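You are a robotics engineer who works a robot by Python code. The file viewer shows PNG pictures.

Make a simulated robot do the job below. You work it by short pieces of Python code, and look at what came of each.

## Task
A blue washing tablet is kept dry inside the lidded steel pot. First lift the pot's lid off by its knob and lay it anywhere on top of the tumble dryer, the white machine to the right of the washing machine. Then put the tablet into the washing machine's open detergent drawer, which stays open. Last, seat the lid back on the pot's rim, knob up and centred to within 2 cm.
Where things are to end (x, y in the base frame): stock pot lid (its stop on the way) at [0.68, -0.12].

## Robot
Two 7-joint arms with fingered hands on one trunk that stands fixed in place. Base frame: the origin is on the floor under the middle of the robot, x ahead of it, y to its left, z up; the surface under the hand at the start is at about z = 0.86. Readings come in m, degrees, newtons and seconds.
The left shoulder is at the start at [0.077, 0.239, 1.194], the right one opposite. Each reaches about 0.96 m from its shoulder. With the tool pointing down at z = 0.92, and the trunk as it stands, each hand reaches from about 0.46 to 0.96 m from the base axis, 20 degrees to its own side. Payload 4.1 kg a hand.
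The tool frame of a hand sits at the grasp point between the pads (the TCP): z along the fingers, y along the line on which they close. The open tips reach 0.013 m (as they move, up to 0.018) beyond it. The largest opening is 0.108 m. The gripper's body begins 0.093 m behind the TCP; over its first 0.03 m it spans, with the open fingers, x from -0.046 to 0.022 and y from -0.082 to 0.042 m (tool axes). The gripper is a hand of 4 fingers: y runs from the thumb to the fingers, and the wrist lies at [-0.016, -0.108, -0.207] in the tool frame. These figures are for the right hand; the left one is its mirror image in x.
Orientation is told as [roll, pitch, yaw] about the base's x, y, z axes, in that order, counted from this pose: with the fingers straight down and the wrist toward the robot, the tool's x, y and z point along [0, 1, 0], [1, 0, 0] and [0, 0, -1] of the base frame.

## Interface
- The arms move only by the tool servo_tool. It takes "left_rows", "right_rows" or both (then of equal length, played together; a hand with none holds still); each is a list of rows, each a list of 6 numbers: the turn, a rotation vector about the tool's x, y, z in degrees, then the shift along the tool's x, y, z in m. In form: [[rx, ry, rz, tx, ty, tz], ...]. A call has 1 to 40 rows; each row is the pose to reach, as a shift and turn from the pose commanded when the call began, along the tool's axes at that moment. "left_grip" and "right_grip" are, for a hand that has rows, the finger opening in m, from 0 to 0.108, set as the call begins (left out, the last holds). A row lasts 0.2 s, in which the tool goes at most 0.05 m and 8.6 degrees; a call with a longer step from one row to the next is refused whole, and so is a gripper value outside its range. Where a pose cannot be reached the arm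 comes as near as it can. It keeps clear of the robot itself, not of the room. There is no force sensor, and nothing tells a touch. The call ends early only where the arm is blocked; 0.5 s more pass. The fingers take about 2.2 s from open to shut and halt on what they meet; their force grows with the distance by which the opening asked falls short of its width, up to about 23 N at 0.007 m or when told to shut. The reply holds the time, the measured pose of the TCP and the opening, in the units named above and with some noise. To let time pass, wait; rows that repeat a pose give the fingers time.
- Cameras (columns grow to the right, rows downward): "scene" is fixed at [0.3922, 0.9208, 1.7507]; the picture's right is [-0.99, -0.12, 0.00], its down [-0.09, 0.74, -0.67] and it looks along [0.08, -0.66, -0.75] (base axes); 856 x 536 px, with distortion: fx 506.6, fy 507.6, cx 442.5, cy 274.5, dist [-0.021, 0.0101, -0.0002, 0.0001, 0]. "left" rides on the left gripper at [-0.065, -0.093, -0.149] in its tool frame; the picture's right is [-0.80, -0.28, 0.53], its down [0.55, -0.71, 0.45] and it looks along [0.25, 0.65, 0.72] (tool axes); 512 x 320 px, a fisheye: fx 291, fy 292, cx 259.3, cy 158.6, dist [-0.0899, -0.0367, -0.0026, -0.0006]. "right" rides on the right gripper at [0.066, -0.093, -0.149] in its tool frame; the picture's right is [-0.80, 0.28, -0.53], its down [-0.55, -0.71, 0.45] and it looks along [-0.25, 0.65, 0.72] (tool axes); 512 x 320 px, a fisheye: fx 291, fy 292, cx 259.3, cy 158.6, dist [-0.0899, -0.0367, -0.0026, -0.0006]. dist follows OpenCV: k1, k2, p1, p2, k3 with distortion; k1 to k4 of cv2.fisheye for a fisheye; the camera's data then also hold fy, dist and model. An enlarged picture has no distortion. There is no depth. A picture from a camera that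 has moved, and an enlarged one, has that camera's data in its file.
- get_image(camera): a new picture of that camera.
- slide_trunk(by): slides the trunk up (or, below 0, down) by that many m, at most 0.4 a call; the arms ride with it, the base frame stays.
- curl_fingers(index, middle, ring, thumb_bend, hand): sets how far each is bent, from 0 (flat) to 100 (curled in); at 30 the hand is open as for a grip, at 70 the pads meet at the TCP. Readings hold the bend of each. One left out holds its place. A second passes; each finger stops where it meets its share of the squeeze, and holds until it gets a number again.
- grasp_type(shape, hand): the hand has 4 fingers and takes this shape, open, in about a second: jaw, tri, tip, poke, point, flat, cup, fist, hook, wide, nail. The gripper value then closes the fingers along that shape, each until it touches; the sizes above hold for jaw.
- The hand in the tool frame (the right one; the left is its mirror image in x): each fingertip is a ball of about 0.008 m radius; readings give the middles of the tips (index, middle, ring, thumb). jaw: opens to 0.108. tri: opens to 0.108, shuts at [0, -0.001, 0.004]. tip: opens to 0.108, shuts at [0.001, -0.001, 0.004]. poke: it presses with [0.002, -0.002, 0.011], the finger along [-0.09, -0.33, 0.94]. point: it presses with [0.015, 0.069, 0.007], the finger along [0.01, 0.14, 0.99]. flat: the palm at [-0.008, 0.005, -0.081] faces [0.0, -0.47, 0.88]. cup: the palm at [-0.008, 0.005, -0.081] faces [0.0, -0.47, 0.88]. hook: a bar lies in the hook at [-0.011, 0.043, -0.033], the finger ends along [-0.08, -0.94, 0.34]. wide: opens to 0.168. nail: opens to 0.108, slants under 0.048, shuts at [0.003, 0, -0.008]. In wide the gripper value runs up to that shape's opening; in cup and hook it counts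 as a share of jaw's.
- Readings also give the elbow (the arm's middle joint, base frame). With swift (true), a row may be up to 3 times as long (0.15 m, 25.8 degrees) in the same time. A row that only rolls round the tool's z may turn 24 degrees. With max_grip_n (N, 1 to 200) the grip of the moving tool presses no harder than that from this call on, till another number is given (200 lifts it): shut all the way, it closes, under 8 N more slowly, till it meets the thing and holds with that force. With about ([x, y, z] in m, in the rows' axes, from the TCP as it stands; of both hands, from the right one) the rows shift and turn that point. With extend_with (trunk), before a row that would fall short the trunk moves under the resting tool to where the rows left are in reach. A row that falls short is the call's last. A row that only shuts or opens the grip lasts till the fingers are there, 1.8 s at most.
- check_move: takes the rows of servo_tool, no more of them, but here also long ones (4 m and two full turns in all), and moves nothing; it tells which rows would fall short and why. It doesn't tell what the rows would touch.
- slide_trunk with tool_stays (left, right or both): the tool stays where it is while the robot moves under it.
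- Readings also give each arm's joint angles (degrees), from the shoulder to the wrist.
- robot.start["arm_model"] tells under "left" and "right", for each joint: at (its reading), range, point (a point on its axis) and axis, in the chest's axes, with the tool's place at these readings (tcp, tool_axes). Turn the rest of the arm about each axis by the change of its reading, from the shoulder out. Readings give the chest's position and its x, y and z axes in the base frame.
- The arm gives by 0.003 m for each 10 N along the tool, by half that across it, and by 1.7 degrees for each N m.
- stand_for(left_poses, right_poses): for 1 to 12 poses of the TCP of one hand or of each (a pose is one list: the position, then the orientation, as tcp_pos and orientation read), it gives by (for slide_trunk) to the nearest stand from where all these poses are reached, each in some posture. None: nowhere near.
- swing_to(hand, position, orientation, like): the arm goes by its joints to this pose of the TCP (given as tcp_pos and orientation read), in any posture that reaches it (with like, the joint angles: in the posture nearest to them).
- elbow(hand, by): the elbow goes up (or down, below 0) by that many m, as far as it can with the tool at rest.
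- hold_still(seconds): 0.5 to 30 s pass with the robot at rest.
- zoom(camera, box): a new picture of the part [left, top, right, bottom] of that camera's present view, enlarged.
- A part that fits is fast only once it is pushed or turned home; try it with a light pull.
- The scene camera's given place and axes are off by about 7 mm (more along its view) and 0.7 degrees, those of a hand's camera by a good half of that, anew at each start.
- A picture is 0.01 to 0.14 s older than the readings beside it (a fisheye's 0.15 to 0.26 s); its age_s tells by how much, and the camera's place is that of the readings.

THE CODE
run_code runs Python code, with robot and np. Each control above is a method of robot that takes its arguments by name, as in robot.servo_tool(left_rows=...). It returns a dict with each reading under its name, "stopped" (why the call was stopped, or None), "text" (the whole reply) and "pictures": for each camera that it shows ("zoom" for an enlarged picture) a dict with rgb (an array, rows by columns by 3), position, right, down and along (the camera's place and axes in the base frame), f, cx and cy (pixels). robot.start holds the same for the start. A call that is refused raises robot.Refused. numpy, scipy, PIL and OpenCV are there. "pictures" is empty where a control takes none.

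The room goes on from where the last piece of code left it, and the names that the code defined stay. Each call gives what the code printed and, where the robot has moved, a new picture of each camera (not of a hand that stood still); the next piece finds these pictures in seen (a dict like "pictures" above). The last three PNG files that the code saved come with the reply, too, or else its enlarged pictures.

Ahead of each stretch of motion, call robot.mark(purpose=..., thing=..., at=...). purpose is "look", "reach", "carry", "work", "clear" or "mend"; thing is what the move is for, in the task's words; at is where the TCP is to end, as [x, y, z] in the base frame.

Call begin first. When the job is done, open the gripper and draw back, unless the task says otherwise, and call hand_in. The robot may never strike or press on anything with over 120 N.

Request:
begin()

```text
The code runs in /workdir/runs/start0.
time: 0.0
left_tcp_pos: [0.4675, 0.4981, 1.2858]
left_orientation: [-0.1, 0.0, 0.0]
left_opening: 0.1074
left_shape: jaw
left_bend: [30.0, 30.0, 30.0, 30.0]
left_fingertips: [[-0.0088, 0.0611, 0.0036], [0.0103, 0.0613, 0.0039], [0.0273, 0.0627, -0.0001], [0.0072, -0.0614, 0.0023]]
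left_joint angles: [18.6, 96.6, 28.6, 116.0, 97.4, -96.7, 33.8]
left_elbow: [0.1207, 0.615, 1.2625]
right_tcp_pos: [0.6609, 0.0067, 1.2824]
right_orientation: [-0.1, 0.1, 0.0]
right_opening: 0.1076
right_shape: jaw
right_bend: [30.0, 30.0, 30.0, 30.0]
right_fingertips: [[0.0096, 0.0615, 0.0043], [-0.0097, 0.0626, 0.0042], [-0.0281, 0.0622, 0.0002], [-0.0072, -0.0612, 0.0022]]
right_joint angles: [110.2, 39.7, -63.7, 72.7, -102.4, 92.7, -124.2]
right_elbow: [0.4293, -0.3056, 1.3888]
trunk travel left (down, up): [-0.7, 0.24]
chest position: [0.0036, 0.0021, 1.1926]
chest axes: [[1.0, -0.0002, -0.0036], [0.0002, 1.0, -0.0019], [0.0036, 0.0019, 1.0]]
at 0 s; pictures: scene, right, left
```

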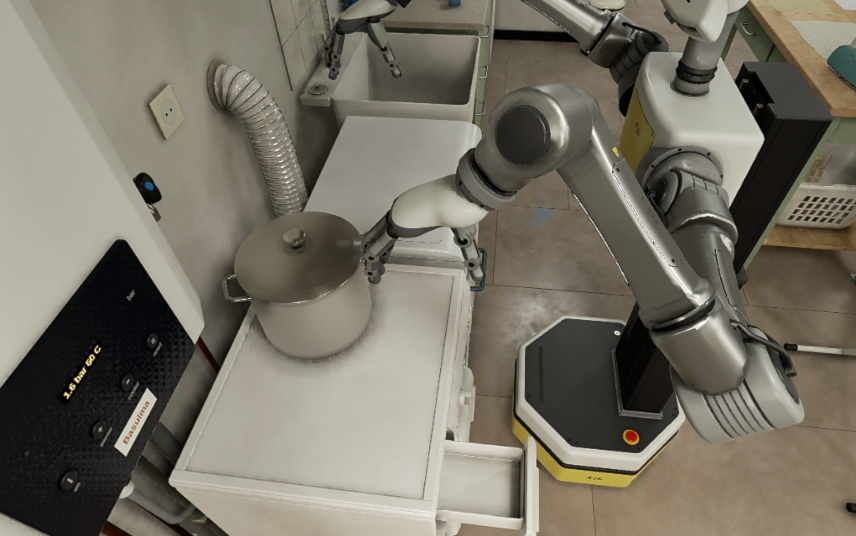

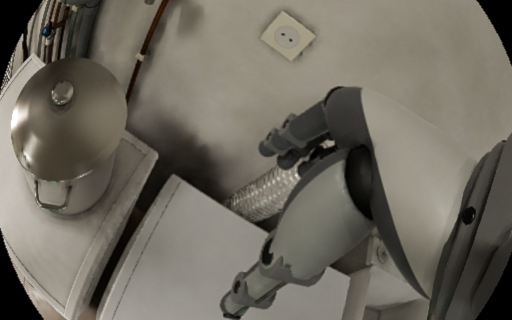

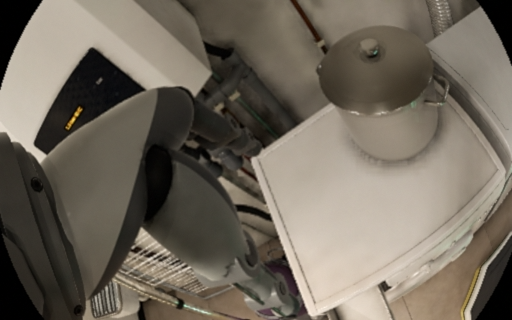

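```python
import json
s=robot.start
print(s.keys())
for k,v in s['pictures'].items():
    print(k,{a:(b if a!='rgb' else b.shape) for a,b in v.items()})
print(s['arm_model'])
print(s['text'])
z1=robot.zoom(camera='scene',box=[200,190,400,370])
z2=robot.zoom(camera='scene',box=[400,400,600,536])
z3=robot.zoom(camera='scene',box=[280,90,520,300])
print({a:(b if a!='rgb' else b.shape) for a,b in z1['pictures']['zoom'].items()})
```

```text
dict_keys(['stopped', 'text', 'time', 'left_tcp_pos', 'left_orientation', 'left_opening', 'left_shape', 'left_bend', 'left_fingertips', 'left_joint angles', 'left_elbow', 'right_tcp_pos', 'right_orientation', 'right_opening', 'right_shape', 'right_bend', 'right_fingertips', 'right_joint angles', 'right_elbow', 'trunk travel left (down, up)', 'chest position', 'chest axes', 'pictures', 'arm_model'])
scene {'position': array([0.3922, 0.9208, 1.7507]), 'right': array([-0.9926, -0.1215,  0.    ]), 'down': array([-0.0907,  0.7407, -0.6657]), 'along': array([ 0.0809, -0.6608, -0.7462]), 'f': 506.6, 'cx': 442.5, 'cy': 274.5, 'fy': 507.6, 'dist': array([-0.021 ,  0.0101, -0.0002,  0.0001,  0.    ]), 'model': 'radial', 'age_s': 0.043, 'rgb': (536, 856, 3)}
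right {'position': array([0.5676, 0.0709, 1.4327]), 'right': array([ 0.284 , -0.7973,  0.5326]), 'down': array([-0.7057, -0.5499, -0.4468]), 'along': array([ 0.6491, -0.249 , -0.7188]), 'f': 291.0, 'cx': 259.3, 'cy': 158.6, 'fy': 292.0, 'dist': array([-0.0899, -0.0367, -0.0026, -0.0006]), 'model': 'fisheye', 'age_s': 0.187, 'rgb': (320, 512, 3)}
left {'position': array([0.3745, 0.4328, 1.4352]), 'right': array([-0.2834, -0.7988, -0.5306]), 'down': array([-0.7059,  0.5484, -0.4485]), 'along': array([ 0.6492,  0.2475, -0.7193]), 'f': 291.0, 'cx': 259.3, 'cy': 158.6, 'fy': 292.0, 'dist': array([-0.0899, -0.0367, -0.0026, -0.0006]), 'model': 'fisheye', 'age_s': 0.187, 'rgb': (320, 512, 3)}
{'left': {'at': [18.64, 96.64, 28.57, 116.05, 97.4, -96.74, 33.77], 'range': [[-66.0, 170.0], [-23.0, 147.0], [-147.0, 147.0], [2.0, 144.0], [-164.0, 164.0], [-115.0, 115.0], [-172.0, 172.0]], 'point': [[0.0657, 0.1634, 0.0008], [0.0727, 0.2367, 0.0021], [0.0793, 0.3504, 0.0167], [0.1163, 0.6116, 0.0735], [0.1892, 0.5794, 0.1497], [0.3493, 0.5092, 0.3048], [0.3826, 0.5093, 0.2611]], 'axis': [[0.0011, -0.9548, -0.2973], [0.9465, -0.095, 0.3085], [-0.058, -0.9902, -0.1269], [0.7314, 0.0444, -0.6805], [-0.5849, 0.5537, -0.5927], [-0.4417, -0.8303, -0.3398], [-0.6069, -0.0024, 0.7948]], 'slides': [False, False, False, False, False, False, False], 'tcp': [0.4588, 0.4936, 0.0985], 'tool_axes': [[-0.0001, 1.0, 0.003], [1.0, 0.0001, 0.0063], [0.0063, 0.003, -1.0]]}, 'right': {'at': [110.18, 39.66, -63.71, 72.68, -102.37, 92.7, -124.23], 'range': [[-66.0, 170.0], [-23.0, 147.0], [-147.0, 147.0], [2.0, 144.0], [-164.0, 164.0], [-115.0, 115.0], [-172.0, 172.0]], 'point': [[0.0657, -0.1679, 0.0002], [0.086, -0.2329, 0.0281], [0.1855, -0.2641, 0.0764], [0.4228, -0.307, 0.1974], [0.4915, -0.237, 0.2478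], [0.5425, -0.0151, 0.3006], [0.5759, -0.0149, 0.2569]], 'axis': [[-0.0011, -0.9559, 0.2937], [0.3482, -0.2757, -0.896], [0.8658, -0.2718, 0.4201], [-0.4713, -0.1612, 0.8671], [0.4181, 0.8248, 0.3806], [-0.6575, 0.5639, -0.4997], [0.6064, 0.0024, -0.7952]], 'slides': [False, False, False, False, False, False, False], 'tcp': [0.6519, 0.0017, 0.0943], 'tool_axes': [[-0.0002, 1.0, 0.0029], [1.0, 0.0002, 0.0058], [0.0058, 0.0029, -1.0]]}}
time: 0.0
left_tcp_pos: [0.4675, 0.4981, 1.2858]
left_orientation: [-0.1, 0.0, 0.0]
left_opening: 0.1074
left_shape: jaw
left_bend: [30.0, 30.0, 30.0, 30.0]
left_fingertips: [[-0.0088, 0.0611, 0.0036], [0.0103, 0.0613, 0.0039], [0.0273, 0.0627, -0.0001], [0.0072, -0.0614, 0.0023]]
left_joint angles: [18.6, 96.6, 28.6, 116.0, 97.4, -96.7, 33.8]
left_elbow: [0.1207, 0.615, 1.2625]
right_tcp_pos: [0.6609, 0.0067, 1.2824]
right_orientation: [-0.1, 0.1, 0.0]
right_opening: 0.1076
right_shape: jaw
right_bend: [30.0, 30.0, 30.0, 30.0]
right_fingertips: [[0.0096, 0.0615, 0.0043], [-0.0097, 0.0626, 0.0042], [-0.0281, 0.0622, 0.0002], [-0.0072, -0.0612, 0.0022]]
right_joint angles: [110.2, 39.7, -63.7, 72.7, -102.4, 92.7, -124.2]
right_elbow: [0.4293, -0.3056, 1.3888]
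trunk travel left (down, up): [-0.7, 0.24]
chest position: [0.0036, 0.0021, 1.1926]
chest axes: [[1.0, -0.0002, -0.0036], [0.0002, 1.0, -0.0019], [0.0036, 0.0019, 1.0]]
{'position': array([0.3922, 0.9208, 1.7507]), 'right': array([-0.9926, -0.1215,  0.    ]), 'down': array([-0.0907,  0.7407, -0.6657]), 'along': array([ 0.0809, -0.6608, -0.7462]), 'f': 1505.6, 'cx': 853.3, 'cy': 251.7, 'age_s': 0.043, 'rgb': (537, 856, 3)}
at 0 s; pictures: 002_zoom.png, 003_zoom.png, 004_zoom.png
```

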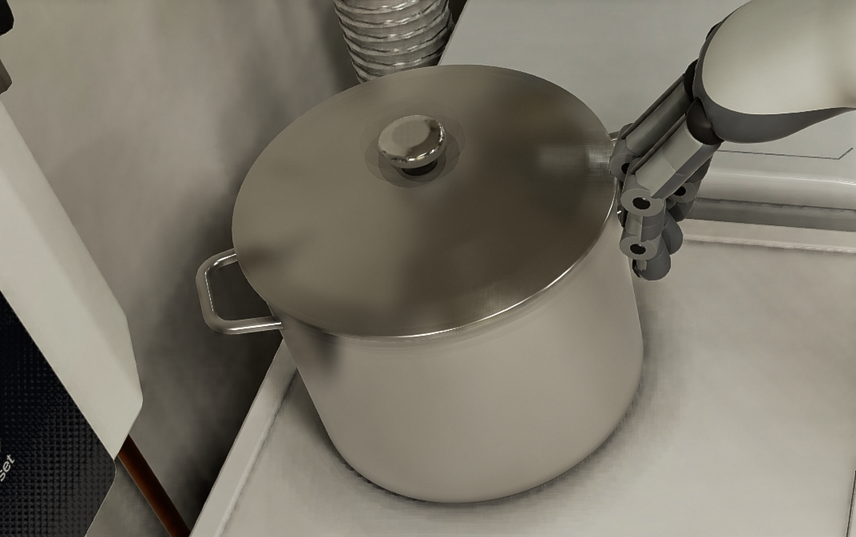

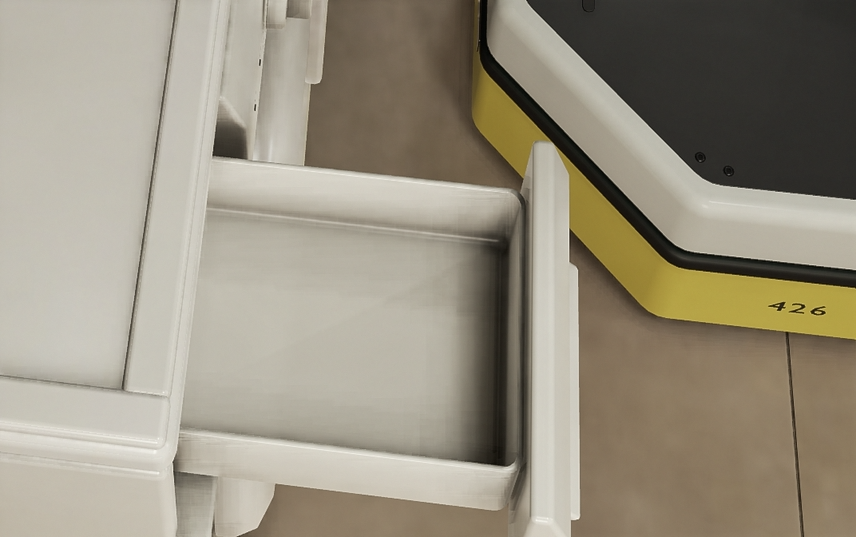

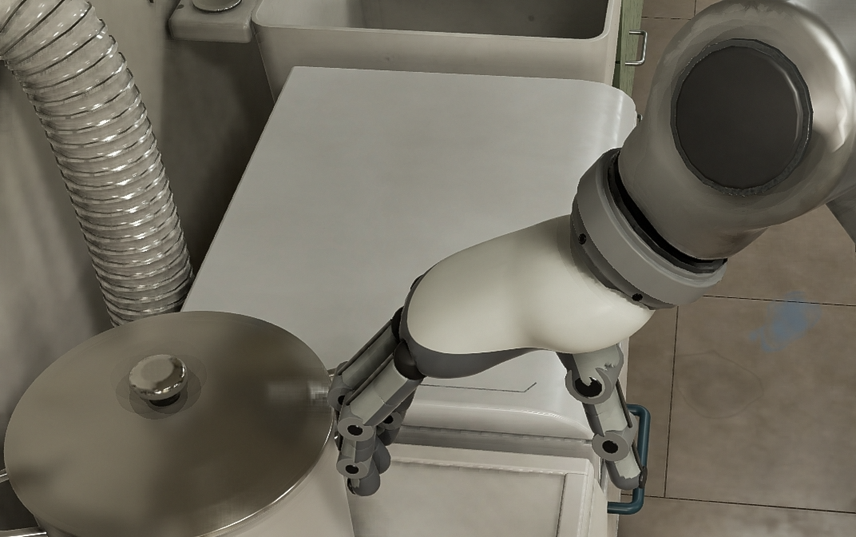

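```python
import cv2
from PIL import Image
from scipy.spatial.transform import Rotation as Rot
def ray(p,u,v):
    f=p['f'];fy=p.get('fy',f)
    K=np.array([[f,0,p['cx']],[0,fy,p['cy']],[0,0,1.]])
    pt=np.array([[[u,v]]],float)
    m=p.get('model')
    if m=='fisheye':
        x=cv2.fisheye.undistortPoints(pt,K,np.array(p['dist'],float))[0,0]
    elif m=='radial':
        x=cv2.undistortPoints(pt,K,np.array(p['dist'],float))[0,0]
    else:
        x=np.array([(u-p['cx'])/f,(v-p['cy'])/fy])
    d=x[0]*np.array(p['right'])+x[1]*np.array(p['down'])+np.array(p['along'])
    return np.array(p['position']),d/np.linalg.norm(d)
def proj(p,X):
    X=np.atleast_2d(np.array(X,float))
    R=np.array([p['right'],p['down'],p['along']])
    c=(X-np.array(p['position']))@R.T
    f=p['f'];fy=p.get('fy',f)
    K=np.array([[f,0,p['cx']],[0,fy,p['cy']],[0,0,1.]])
    m=p.get('model')
    if m=='fisheye':
        o=cv2.fisheye.projectPoints(c.reshape(-1,1,3),np.zeros(3),np.zeros(3),K,np.array(p['dist'],float))[0]
    else:
        o=cv2.projectPoints(c.reshape(-1,1,3),np.zeros(3),np.zeros(3),K,np.array(p['dist'],float) if m=='radial' else None)[0]
    return o.reshape(-1,2)
def onz(p,u,v,z):
    o,d=ray(p,u,v);return o+d*(z-o[2])/d[2]
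def tri(rs):
    A=np.zeros((3,3));b=np.zeros(3)
    for o,d in rs:
        M=np.eye(3)-np.outer(d,d);A+=M;b+=M@o
    X=np.linalg.solve(A,b)
    return X,[float(np.linalg.norm(np.cross(X-o,d))) for o,d in rs]
Z1=z1['pictures']['zoom'];Z2=z2['pictures']['zoom'];Z3=z3['pictures']['zoom']
zr=robot.zoom(camera='right',box=[0,40,220,220])['pictures']['zoom']
zl=robot.zoom(camera='left',box=[290,10,490,170])['pictures']['zoom']
zl2=robot.zoom(camera='left',box=[230,120,510,320])['pictures']['zoom']
for z in (zr,zl,zl2): print({a:(b if a!='rgb' else b.shape) for a,b in z.items()})
```

```text
{'position': array([0.5676, 0.0709, 1.4327]), 'right': array([ 0.284 , -0.7973,  0.5326]), 'down': array([-0.7057, -0.5499, -0.4468]), 'along': array([ 0.6491, -0.249 , -0.7188]), 'f': 197.0, 'cx': 422.4, 'cy': 422.4, 'age_s': 0.187, 'rgb': (512, 512, 3)}
{'position': array([0.3745, 0.4328, 1.4352]), 'right': array([-0.2834, -0.7988, -0.5306]), 'down': array([-0.7059,  0.5484, -0.4485]), 'along': array([ 0.6492,  0.2475, -0.7193]), 'f': 232.4, 'cx': 13.5, 'cy': 498.1, 'age_s': 0.187, 'rgb': (512, 512, 3)}
{'position': array([0.3745, 0.4328, 1.4352]), 'right': array([-0.2834, -0.7988, -0.5306]), 'down': array([-0.7059,  0.5484, -0.4485]), 'along': array([ 0.6492,  0.2475, -0.7193]), 'f': 215.0, 'cx': 50.9, 'cy': 50.9, 'age_s': 0.187, 'rgb': (512, 512, 3)}
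at 0 s; pictures: 005_zoom.png, 006_zoom.png, 007_zoom.png
```

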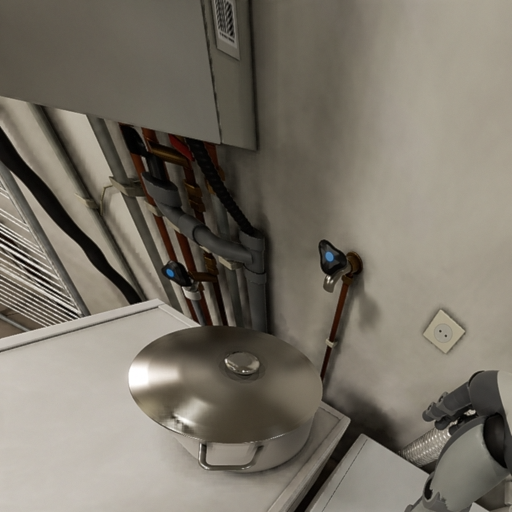

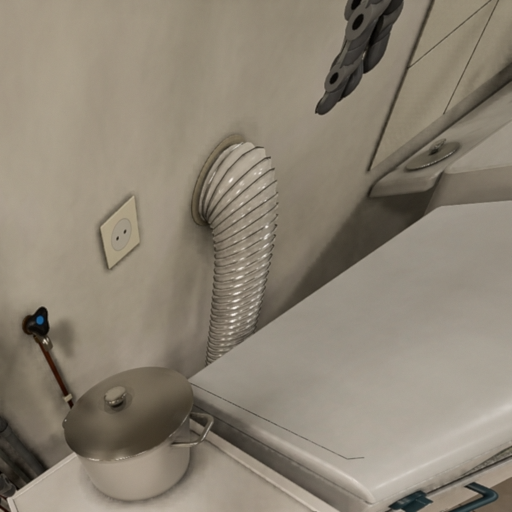

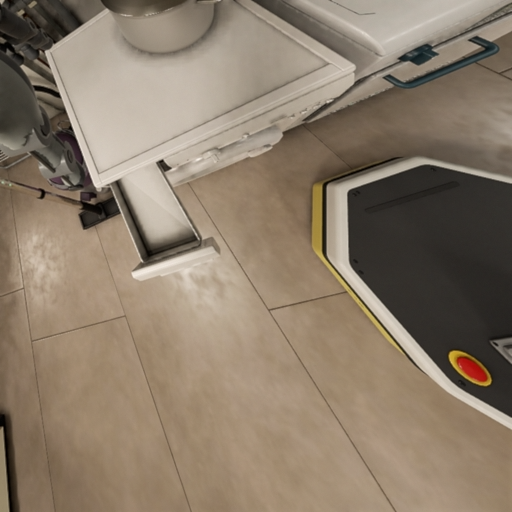

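```python
S=s['pictures']['scene'];R0=s['pictures']['right'];L0=s['pictures']['left']
print('knob',tri([ray(Z1,411,137),ray(zr,241,361),ray(zl,115,394)]))
print('knob',tri([ray(Z1,411,137),ray(zr,241,361)]))
print('knob',tri([ray(zl,115,394),ray(zr,241,361)]))
print('knob',tri([ray(zl,115,394),ray(Z1,411,137)]))
print('WM back-left',tri([ray(S,170,482),ray(zr,158,299),ray(zl2,46,52)]))
print('WM front-left',tri([ray(Z2,167,440),ray(zl2,97,186)]))
print('WM front-right',tri([ray(Z3,592,460),ray(zl2,355,67)]))
print('dryer back-right',tri([ray(Z3,293,67),ray(zl,440,206)]))
print('drawer panel top right',tri([ray(Z2,545,143),ray(zl2,213,240)]))
print('drawer panel top left',tri([ray(Z2,545,520),ray(zl2,133,272)]))
for nm,im in (('S',S),('R0',R0),('L0',L0)):
    Image.fromarray(im['rgb']).resize((im['rgb'].shape[1]*2,im['rgb'].shape[0]*2),Image.LANCZOS).save(nm+'.png')
```

```text
knob (array([0.75436425, 0.27642146, 1.09590908]), [0.004383188494072702, 0.0038863309615679888, 0.000655526492190132])
knob (array([0.75435687, 0.2766634 , 1.0954424 ]), [0.004123432103157921, 0.0041234321031580045])
knob (array([0.75693815, 0.27614267, 1.09630601]), [0.0015903349509962935, 0.0015903349509963252])
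knob (array([0.75006083, 0.27862069, 1.09803696]), [0.0021279899861406724, 0.0021279899861407327])
WM back-left (array([0.9198593 , 0.66012908, 0.84267624]), [0.008918775895527017, 0.009335790230982603, 0.0028900303311075472])
WM front-left (array([0.44523984, 0.65511101, 0.84744643]), [0.0056260192502460655, 0.0056260192502460985])
WM front-right (array([0.44364926, 0.11697275, 0.86791258]), [0.00471687123690519, 0.004716871236905323])
dryer back-right (array([ 0.879203  , -0.51087078,  0.8710019 ]), [0.004824118202254133, 0.004824118202254282])
drawer panel top right (array([0.28622181, 0.48557315, 0.81121412]), [0.011796844468724582, 0.011796844468724739])
drawer panel top left (array([0.28275845, 0.65974785, 0.81625266]), [0.008900133835801984, 0.008900133835801988])
at 0 s; pictures: S.png, R0.png, L0.png
```

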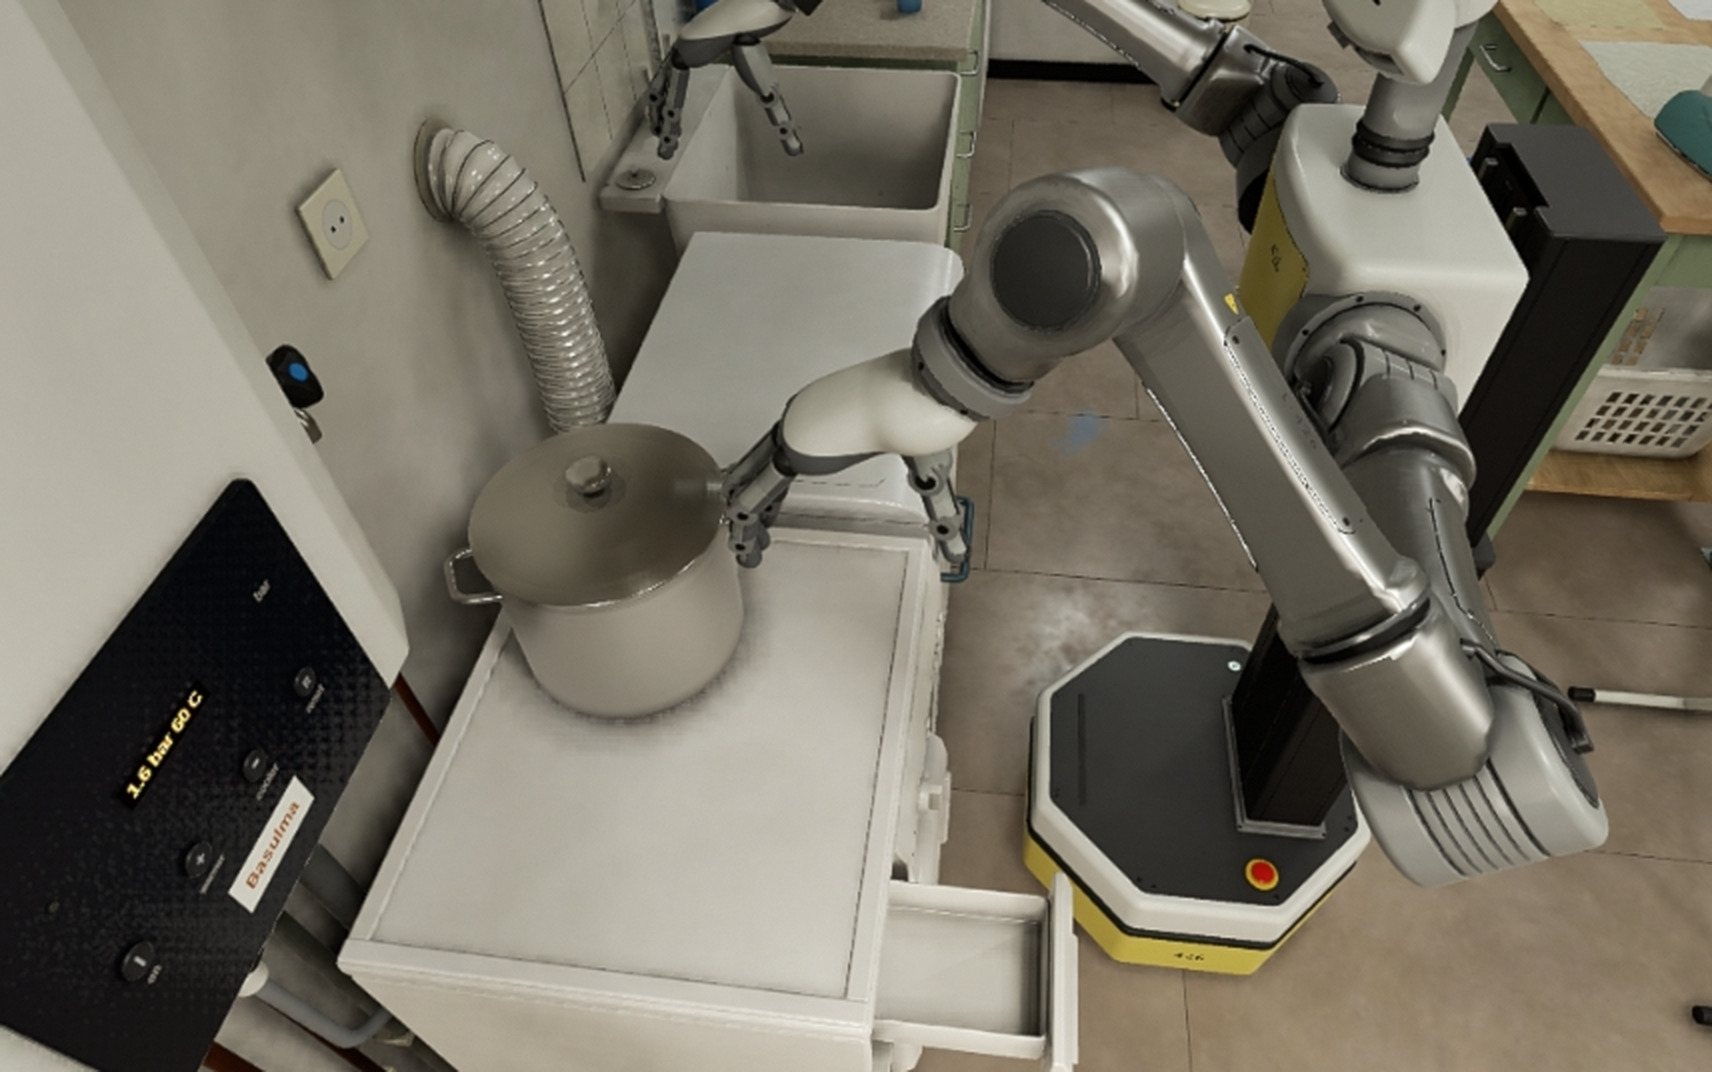

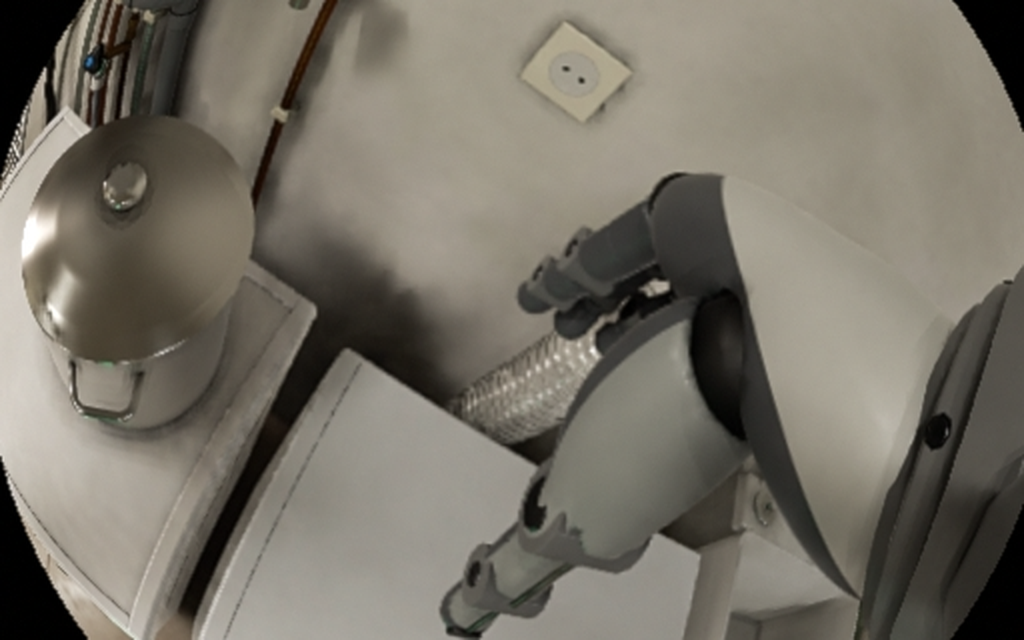

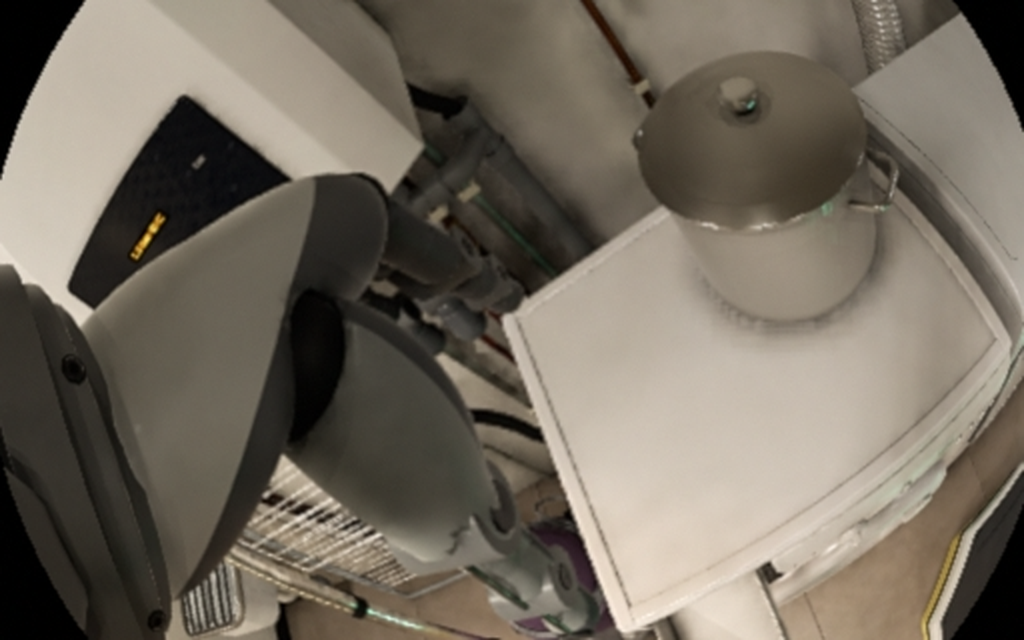

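```python
from scipy.optimize import least_squares
e1=[(233,225),(250,168),(300,115),(360,82),(460,65),(540,84),(590,115),(615,165),(605,228),(560,280),(480,322),(400,337),(330,333),(270,303),(240,265)]
eR=[(128,378),(140,351),(170,333),(215,326),(260,331),(300,351),(320,378),(320,405),(300,427),(270,438),(230,443),(190,436),(155,420),(135,400)]
eL=[(65,430),(72,405),(95,383),(125,371),(155,367),(180,373),(192,390),(191,410),(175,432),(150,450),(120,459),(90,458),(72,448)]
def fitc(sets,x0):
    def res(x):
        r=[]
        for p,pts in sets:
            for u,v in pts:
                X=onz(p,u,v,x[2]); r.append(np.hypot(X[0]-x[0],X[1]-x[1])-x[3])
        return r
    o=least_squares(res,x0);return o.x,np.std(o.fun)
print(fitc([(Z1,e1),(zr,eR),(zl,eL)],[.75,.27,1.05,.12]))
print(fitc([(zr,eR),(zl,eL)],[.75,.27,1.05,.12]))
print(fitc([(Z1,e1),(zr,eR)],[.75,.27,1.05,.12]))
foot=[(340,455),(380,485),(450,502),(520,493),(580,462),(625,415),(642,370)]
for z in (0.85,0.86,0.87):
    P=np.array([onz(Z1,u,v,z) for u,v in foot])
    o=least_squares(lambda x:np.hypot(P[:,0]-x[0],P[:,1]-x[1])-x[2],[.75,.27,.11]);print(z,o.x)
print('knob w',np.linalg.norm(onz(Z1,378,143,1.09)-onz(Z1,446,138,1.09)))
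print('boiler corner near',tri([ray(S,121,239),ray(L0,93,48)]))
print('boiler lower back',tri([ray(S,203,328),ray(L0,211,73),ray(zr,257,150)]))
print('socket',tri([ray(S,169,111),ray(R0,287,36),ray(zl,122,234)]))
print('dryer back-left',tri([ray(R0,174,175),ray(zl,188,379)]))
print('wm back-right',tri([ray(R0,158,155),ray(zr,350,420)]), onz(R0,158,155,.86))
for nm,uv in dict(a=(213,160),b=(520,190),c=(515,465),d=(180,432),e=(505,245),f=(208,210)).items():
    print(nm,onz(Z2,*uv,0.81),onz(Z2,*uv,0.76))
```

```text
(array([0.75671507, 0.2768237 , 1.04701866, 0.1225077 ]), np.float64(0.003984444973101716))
(array([0.76026433, 0.27594149, 1.04716402, 0.12299188]), np.float64(0.0021341382800283285))
(array([0.75640735, 0.27747332, 1.045813  , 0.1224152 ]), np.float64(0.004227317622298053))
0.85 [0.75160246 0.27096645 0.11964991]
0.86 [0.7476122  0.27818121 0.1183215 ]
0.87 [0.74362195 0.28539597 0.11699309]
knob w 0.04217214023229284
boiler corner near (array([0.74776625, 0.60823101, 1.40436419]), [0.0016231653908584485, 0.0016231653908585174])
boiler lower back (array([0.88283579, 0.49632168, 1.19035453]), [0.1018884291099867, 0.05830758198589754, 0.14570796950993511])
socket (array([1.08600902, 0.02997497, 1.18949674]), [0.0043134593609120905, 0.005102173361233794, 0.001177841601492406])
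dryer back-left (array([0.87112822, 0.04571247, 0.8918729 ]), [0.006785221671383709, 0.006785221671383802])
wm back-right (array([0.5676, 0.0709, 1.4327]), [1.34468522778937e-14, 1.368486923812212e-14]) [0.91665964 0.10319305 0.86      ]
a [0.43645427 0.51306672 0.81      ] [0.43880647 0.49139492 0.76      ]
b [0.28611326 0.50993531 0.81      ] [0.28047455 0.48809706 0.76      ]
c [0.28640972 0.63650432 0.81      ] [0.28078676 0.62139347 0.76      ]
d [0.43625951 0.64083287 0.81      ] [0.43860135 0.62595208 0.76      ]
e [0.29282538 0.5379484  0.81      ] [0.28754343 0.51759911 0.76      ]
f [0.43590336 0.53827687 0.81      ] [0.43822628 0.51794504 0.76      ]
at 0 s; pictures: none, as the robot has not moved
```

```python
zk=robot.zoom(camera='scene',box=[264,220,324,260])['pictures']['zoom']
zkr=robot.zoom(camera='right',box=[42,72,82,112])['pictures']['zoom']
zkl=robot.zoom(camera='left',box=[350,28,390,68])['pictures']['zoom']
for z in (zk,zkr,zkl): print({a:(b if a!='rgb' else b.shape) for a,b in z.items()})
B=np.array([[0,1,0],[1,0,0],[0,0,-1.]]).T
def Rof(rpy): return Rot.from_euler('xyz',rpy,degrees=True).as_matrix()@B
def rpyof(R): return Rot.from_matrix(R@B.T).as_euler('xyz',degrees=True)
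def row(p0,R0_,p,R):
    return list(np.degrees(Rot.from_matrix(R0_.T@R).as_rotvec()))+list(R0_.T@(np.array(p)-p0))
pr=np.array(s['right_tcp_pos']);Rr=Rof(s['right_orientation'])
for yaw in (0,20,35,50,70):
    r=robot.check_move(right_rows=[row(pr,Rr,[.756,.277,1.17],Rof([0,0,yaw])),row(pr,Rr,[.756,.277,1.085],Rof([0,0,yaw]))])
    print(yaw,r['text'])
for x in (0.75,0.76): 
    o,d=ray(S,203,328);print(o+d*(x-o[0])/d[0])
print(tri([ray(S,203,328),ray(L0,211,73)]))
```

```text
{'position': array([0.3922, 0.9208, 1.7507]), 'right': array([-0.9926, -0.1215,  0.    ]), 'down': array([-0.0907,  0.7407, -0.6657]), 'along': array([ 0.0809, -0.6608, -0.7462]), 'f': 6780.0, 'cx': 2419.1, 'cy': 730.0, 'age_s': 0.043, 'rgb': (537, 856, 3)}
{'position': array([0.5676, 0.0709, 1.4327]), 'right': array([ 0.284 , -0.7973,  0.5326]), 'down': array([-0.7057, -0.5499, -0.4468]), 'along': array([ 0.6491, -0.249 , -0.7188]), 'f': 1308.6, 'cx': 1495.3, 'cy': 681.8, 'age_s': 0.187, 'rgb': (512, 512, 3)}
{'position': array([0.3745, 0.4328, 1.4352]), 'right': array([-0.2834, -0.7988, -0.5306]), 'down': array([-0.7059,  0.5484, -0.4485]), 'along': array([ 0.6492,  0.2475, -0.7193]), 'f': 1910.0, 'cx': -601.3, 'cy': 1109.0, 'age_s': 0.187, 'rgb': (512, 512, 3)}
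0 right hand would fall short: row 1, 2 (row 1: joint 4 at its end (1 is at the shoulder); short by 0.061 m and 0.0 degrees; no clear posture reaches the last pose from here; it does with the tool turned by [21.0, -21.0, 0.0] degrees about the base axes; with extend_with the robot looks for a place from which the rows are in reach)
right fingertips at the last pose, as now bent (base frame): [[0.816, 0.285, 1.083], [0.817, 0.266, 1.083], [0.817, 0.248, 1.087], [0.694, 0.269, 1.084]]
20 right hand would fall short: row 1, 2 (row 1: joint 4 at its end (1 is at the shoulder); short by 0.041 m and 3.0 degrees; the last pose is in reach with the trunk moved by 0.05 m; with extend_with the robot looks for a place from which the rows are in reach)
right fingertips at the last pose, as now bent (base frame): [[0.809, 0.305, 1.083], [0.817, 0.288, 1.083], [0.823, 0.271, 1.087], [0.7, 0.248, 1.084]]
35 right hand would fall short: row 1, 2 (row 1: joint 7 at its end (1 is at the shoulder); short by 0.044 m and 5.0 degrees; another posture of the arm reaches the last pose; with extend_with the robot looks for a place from which the rows are in reach)
right fingertips at the last pose, as now bent (base frame): [[0.8, 0.318, 1.083], [0.811, 0.303, 1.083], [0.822, 0.288, 1.087], [0.709, 0.235, 1.084]]
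50 right hand would fall short: row 1, 2 (row 1: joint 7 at its end (1 is at the shoulder); short by 0.082 m and 13.0 degrees; no clear posture reaches the last pose from here; it does with the tool turned by [23.0, -19.0, 0.0] degrees about the base axes; with extend_with the robot looks for a place from which the rows are in reach)
right fingertips at the last pose, as now bent (base frame): [[0.787, 0.328, 1.083], [0.802, 0.317, 1.083], [0.816, 0.305, 1.087], [0.721, 0.225, 1.084]]
70 right hand would fall short: row 1, 2 (row 1: joint 7 at its end (1 is at the shoulder); short by 0.13 m and 29.0 degrees; no clear posture reaches the last pose from here; it does with the tool turned by [13.0, -27.0, 0.0] degrees about the base axes; with extend_with the robot looks for a place from which the rows are in reach)
right fingertips at the last pose, as now bent (base frame): [[0.767, 0.336, 1.083], [0.786, 0.331, 1.083], [0.802, 0.325, 1.087], [0.741, 0.216, 1.084]]
[0.75       0.57492249 1.21226171]
[0.76       0.5652557  1.19721313]
(array([0.78032067, 0.54401068, 1.19808954]), [0.02219788231360086, 0.022197882313600713])
at 0 s; pictures: scene, 008_zoom.png, 009_zoom.png, 010_zoom.png
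```

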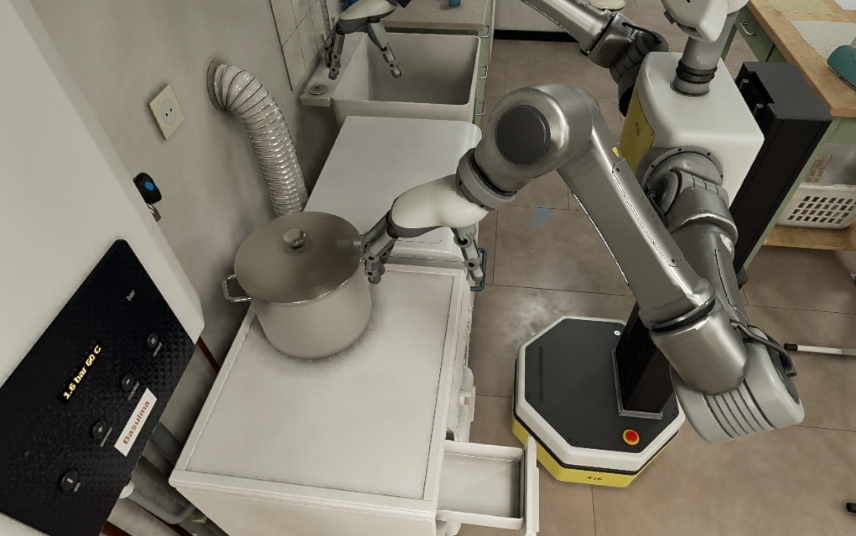

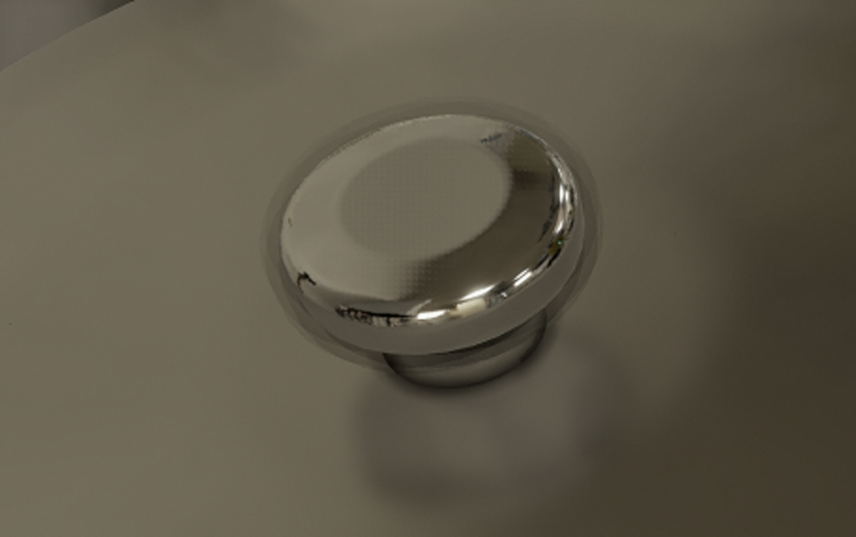

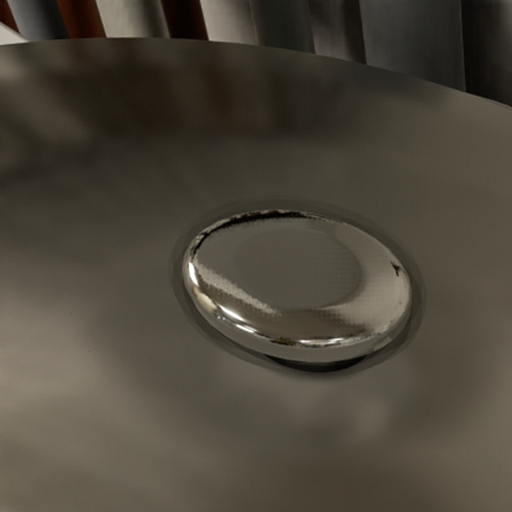

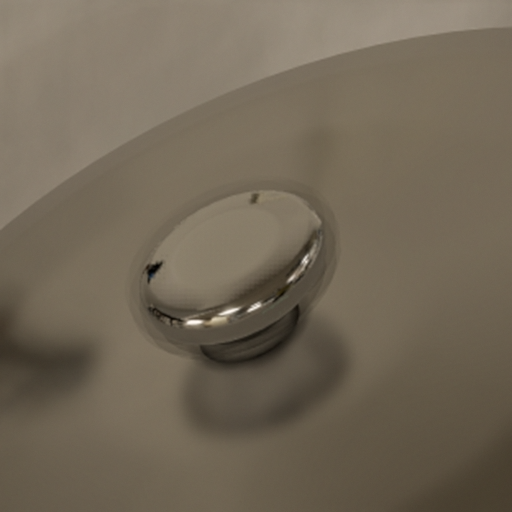

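```python
K,e=tri([ray(zk,427,198),ray(zkr,296,264),ray(zkl,228,245)]);print(K,e)
# profile in each camera, axis through that camera's own top centre
def drawk(z,uv,name,rings):
    c=onz(z,*uv,K[2]);im=z['rgb'].copy()
    for r,dz,col in rings:
        t=np.linspace(0,2*np.pi,60)
        P=proj(z,np.c_[c[0]+r*np.cos(t),c[1]+r*np.sin(t),np.full(60,c[2]+dz)])
        for p in P: cv2.circle(im,(int(p[0]),int(p[1])),1,col,-1)
    return im
rings=[(0.0205,-0.006,(255,0,0)),(0.0205,-0.012,(0,255,0)),(0.0115,-0.027,(0,200,255))]
a=drawk(zk,(427,198),'a',rings);b=drawk(zkl,(228,245),'b',rings)
Image.fromarray(np.hstack([a[:512],b])).save('k.png')
AM=s['arm_model']
def fk(hand,q,chest=None,cax=None):
    m=AM[hand];T=np.eye(4);pts=[]
    for i in range(7):
        p=np.array(m['point'][i]);ax=np.array(m['axis'][i]);ax=ax/np.linalg.norm(ax)
        pts.append((T@np.r_[p,1])[:3])
        R=Rot.from_rotvec(ax*np.radians(q[i]-m['at'][i])).as_matrix()
        A=np.eye(4);A[:3,:3]=R;A[:3,3]=p-R@p;T=T@A
    tcp=(T@np.r_[m['tcp'],1])[:3];Rt=T[:3,:3]@np.array(m['tool_axes']).T
    c=np.array(s['chest position']) if chest is None else np.array(chest)
    C=np.array(s['chest axes']).T
    return c+C@tcp,C@Rt,np.array([c+C@p for p in pts])
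print(fk('right',s['right_joint angles']));print(fk('left',s['left_joint angles']))
for rp in ([0,0,20],[0,0,25],[0,0,30],[0,-10,20],[0,-15,25]):
    print(rp,robot.stand_for(right_poses=[[.755,.277,1.15]+rp,[.755,.277,1.082]+rp,[.68,-.12,.92,0,0,0]])['text'])
```

```text
[0.75493127 0.2761455  1.09854746] [0.005215557687699712, 0.004765584050759462, 0.0005056671475217703]
(array([0.65593886, 0.00357784, 1.28495823]), array([[ 7.70924348e-04,  1.00001773e+00,  3.26354053e-03],
       [ 1.00000488e+00, -7.51590895e-04,  1.32191912e-03],
       [ 1.32628536e-03,  3.26157153e-03, -1.00002311e+00]]), array([[ 0.06926714, -0.16581276,  1.19288249],
       [ 0.08965196, -0.2307617 ,  1.22083971],
       [ 0.18927799, -0.2619535 ,  1.26888582],
       [ 0.42691664, -0.30482516,  1.38923283],
       [ 0.49579081, -0.23476468,  1.43931194],
       [ 0.54704624, -0.01279268,  1.49156316],
       [ 0.58033553, -0.01269345,  1.44777788]]))
(array([0.46306999, 0.49594476, 1.28840609]), array([[-5.96402462e-04,  1.00002134e+00,  3.10385699e-03],
       [ 1.00000578e+00,  6.24797146e-04, -8.53098253e-04],
       [-8.53612906e-04,  3.10264239e-03, -1.00002745e+00]]), array([[0.06933556, 0.16548838, 1.19285302],
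       [0.07634053, 0.2387909 , 1.19398388],
       [0.08302708, 0.35252674, 1.20826396],
       [0.12031458, 0.61386341, 1.2642456 ],
       [0.1935127 , 0.58193296, 1.34027389],
       [0.35422102, 0.51228538, 1.49499517],
       [0.38738139, 0.51223356, 1.4511885 ]]))
[0, 0, 20] by: None
[0, 0, 25] by: None
[0, 0, 30] by: None
[0, -10, 20] by: None
[0, -15, 25] by: 0.0
at 0 s; pictures: scene, k.png
```

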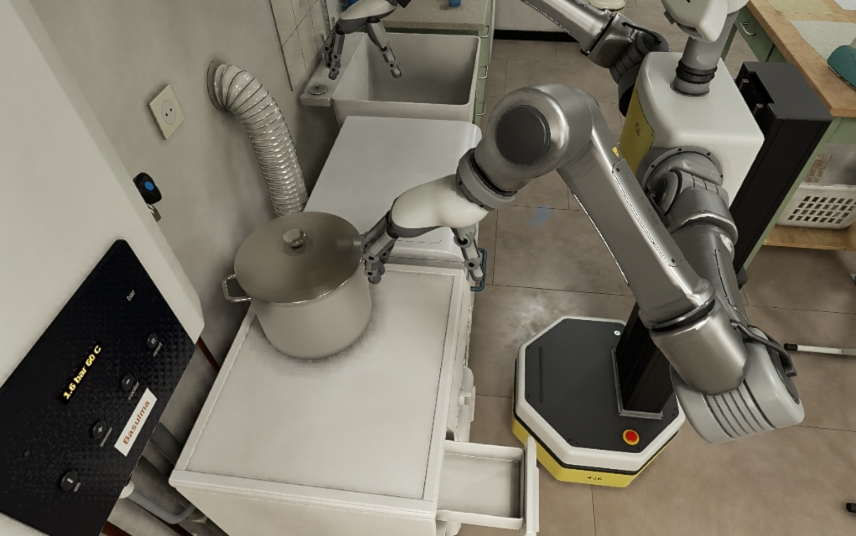

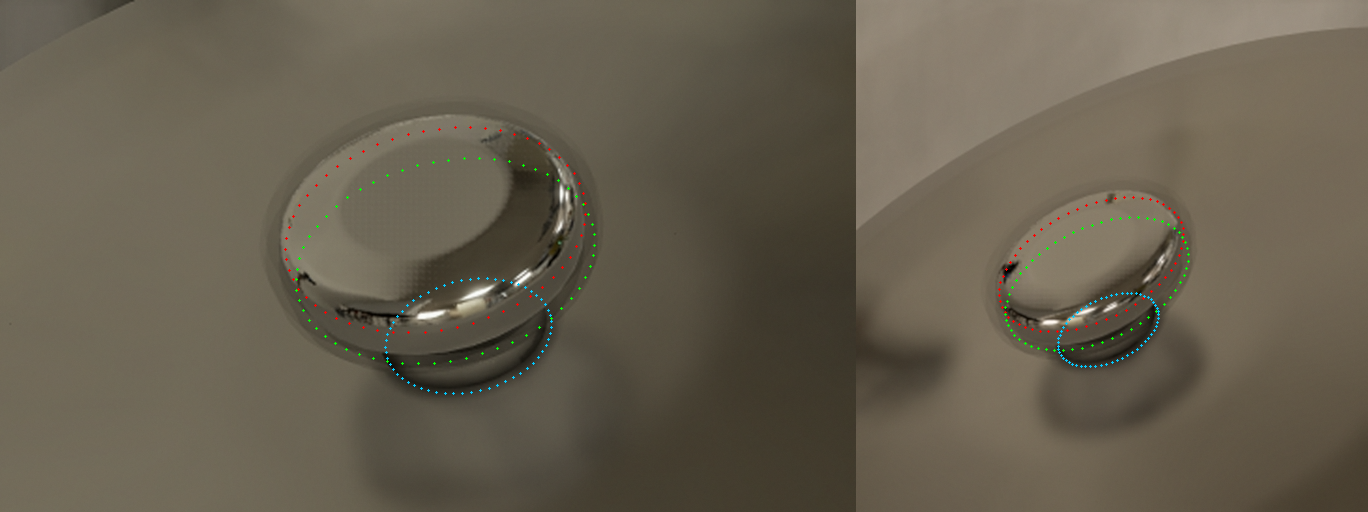

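```python
def ik(hand,p,R,q0,dz=0,w=0.0005):
    lo,hi=np.array(AM[hand]['range']).T
    ch=np.array(s['chest position'])+[0,0,dz]
    def res(q):
        t,Rt,_=fk(hand,q,ch)
        return np.r_[(t-p)*10,Rot.from_matrix(R.T@Rt).as_rotvec()*2,(q-q0)*w*0.1]
    o=least_squares(res,np.clip(q0,lo+.01,hi-.01),bounds=(lo,hi))
    return o.x,np.linalg.norm(o.fun[:3])/10,np.degrees(np.linalg.norm(o.fun[3:6])/2)
qr=np.array(s['right_joint angles']);ql=np.array(s['left_joint angles'])
for dz in (0,0.1,0.2):
  for yaw in (10,20,30,40):
    for z in (1.085,1.13):
        q,e,a=ik('right',np.array([.755,.277,z]),Rof([0,0,yaw]),qr,dz);print(dz,yaw,z,q.round(),round(e,4),round(a,1))
pl=np.array(s['left_tcp_pos']);Rl=Rof(s['left_orientation'])
for y0,y1 in ((0,0),(0,-25),(-15,-30),(-20,-20)):
    r=robot.check_move(left_rows=[row(pl,Rl,[.755,.277,1.17],Rof([0,0,y0])),row(pl,Rl,[.755,.277,1.085],Rof([0,0,y0]))])
    print(y0,r['text'])
    print(robot.stand_for(left_poses=[[.755,.277,1.15,0,0,y0],[.68,-.12,1.13,0,0,y1],[.68,-.12,.92,0,0,y1]])['text'])
```

```text
0 10 1.085 [ 106.  -13.  -10.    7. -164.   64. -150.] 0.0095 2.9
0 10 1.13 [ 109.  -12.   -8.    7. -164.   67. -151.] 0.0118 3.7
0 20 1.085 [ 111.  -11. -147.    7.  -18.   55. -163.] 0.0071 2.2
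0 20 1.13 [ 108.  -11.   -2.    7. -164.   64. -164.] 0.0096 3.0
0 30 1.085 [ 109.   -7. -117.   10.  -43.   52. -172.] 0.0076 2.5
0 30 1.13 [ 106.   -8.  -24.   10. -138.   63. -172.] 0.01 3.4
0 40 1.085 [ 103.   -1.  -74.   22.  -90.   53. -172.] 0.0142 5.6
0 40 1.13 [ 106.    0.  -71.   21.  -90.   56. -172.] 0.0163 6.4
0.1 10 1.085 [  97.  -16.  -16.    7. -164.   58. -148.] 0.0086 2.5
0.1 10 1.13 [ 101.  -15.  -13.    7. -164.   61. -149.] 0.0082 2.4
0.1 20 1.085 [  96.  -15.   -9.    7. -164.   55. -161.] 0.006 1.7
0.1 20 1.13 [ 106.  -12. -147.    6.  -21.   51. -162.] 0.0059 1.7
0.1 30 1.085 [ 102.  -11. -128.   10.  -36.   45. -172.] 0.0063 2.0
0.1 30 1.13 [ 105.   -9. -122.   10.  -41.   49. -172.] 0.0061 2.0
0.1 40 1.085 [  96.   -4.  -79.   21.  -90.   46. -172.] 0.0131 5.0
0.1 40 1.13 [  99.   -2.  -76.   22.  -90.   50. -172.] 0.013 5.0
0.2 10 1.085 [  89.  -18.  -24.    7. -164.   49. -144.] 0.0149 3.8
0.2 10 1.13 [  93.  -17.  -20.    7. -164.   53. -146.] 0.011 3.0
0.2 20 1.085 [  87.  -17.  -16.    7. -164.   46. -159.] 0.0123 3.1
0.2 20 1.13 [  91.  -16.  -13.    7. -164.   50. -160.] 0.0084 2.3
0.2 30 1.085 [  85.  -16.  -11.   10. -163.   46. -172.] 0.0115 3.3
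0.2 30 1.13 [  98.  -13. -140.   10.  -27.   40. -172.] 0.0082 2.5
0.2 40 1.085 [  89.   -8.  -85.   18.  -90.   38. -172.] 0.0178 6.0
0.2 40 1.13 [  92.   -6.  -82.   19.  -90.   42. -172.] 0.0148 5.3
0 every row is in reach
left fingertips at the last pose, as now bent (base frame): [[0.815, 0.268, 1.082], [0.815, 0.287, 1.082], [0.816, 0.305, 1.086], [0.693, 0.284, 1.084]]
by: 0.0
0 every row is in reach
left fingertips at the last pose, as now bent (base frame): [[0.815, 0.268, 1.082], [0.815, 0.287, 1.082], [0.816, 0.305, 1.086], [0.693, 0.284, 1.084]]
by: 0.0
-15 every row is in reach
left fingertips at the last pose, as now bent (base frame): [[0.811, 0.252, 1.082], [0.815, 0.271, 1.082], [0.821, 0.288, 1.086], [0.697, 0.299, 1.084]]
by: 0.1
-20 every row is in reach
left fingertips at the last pose, as now bent (base frame): [[0.808, 0.247, 1.082], [0.815, 0.265, 1.082], [0.822, 0.282, 1.086], [0.699, 0.304, 1.084]]
by: 0.1
at 0 s; pictures: scene
```

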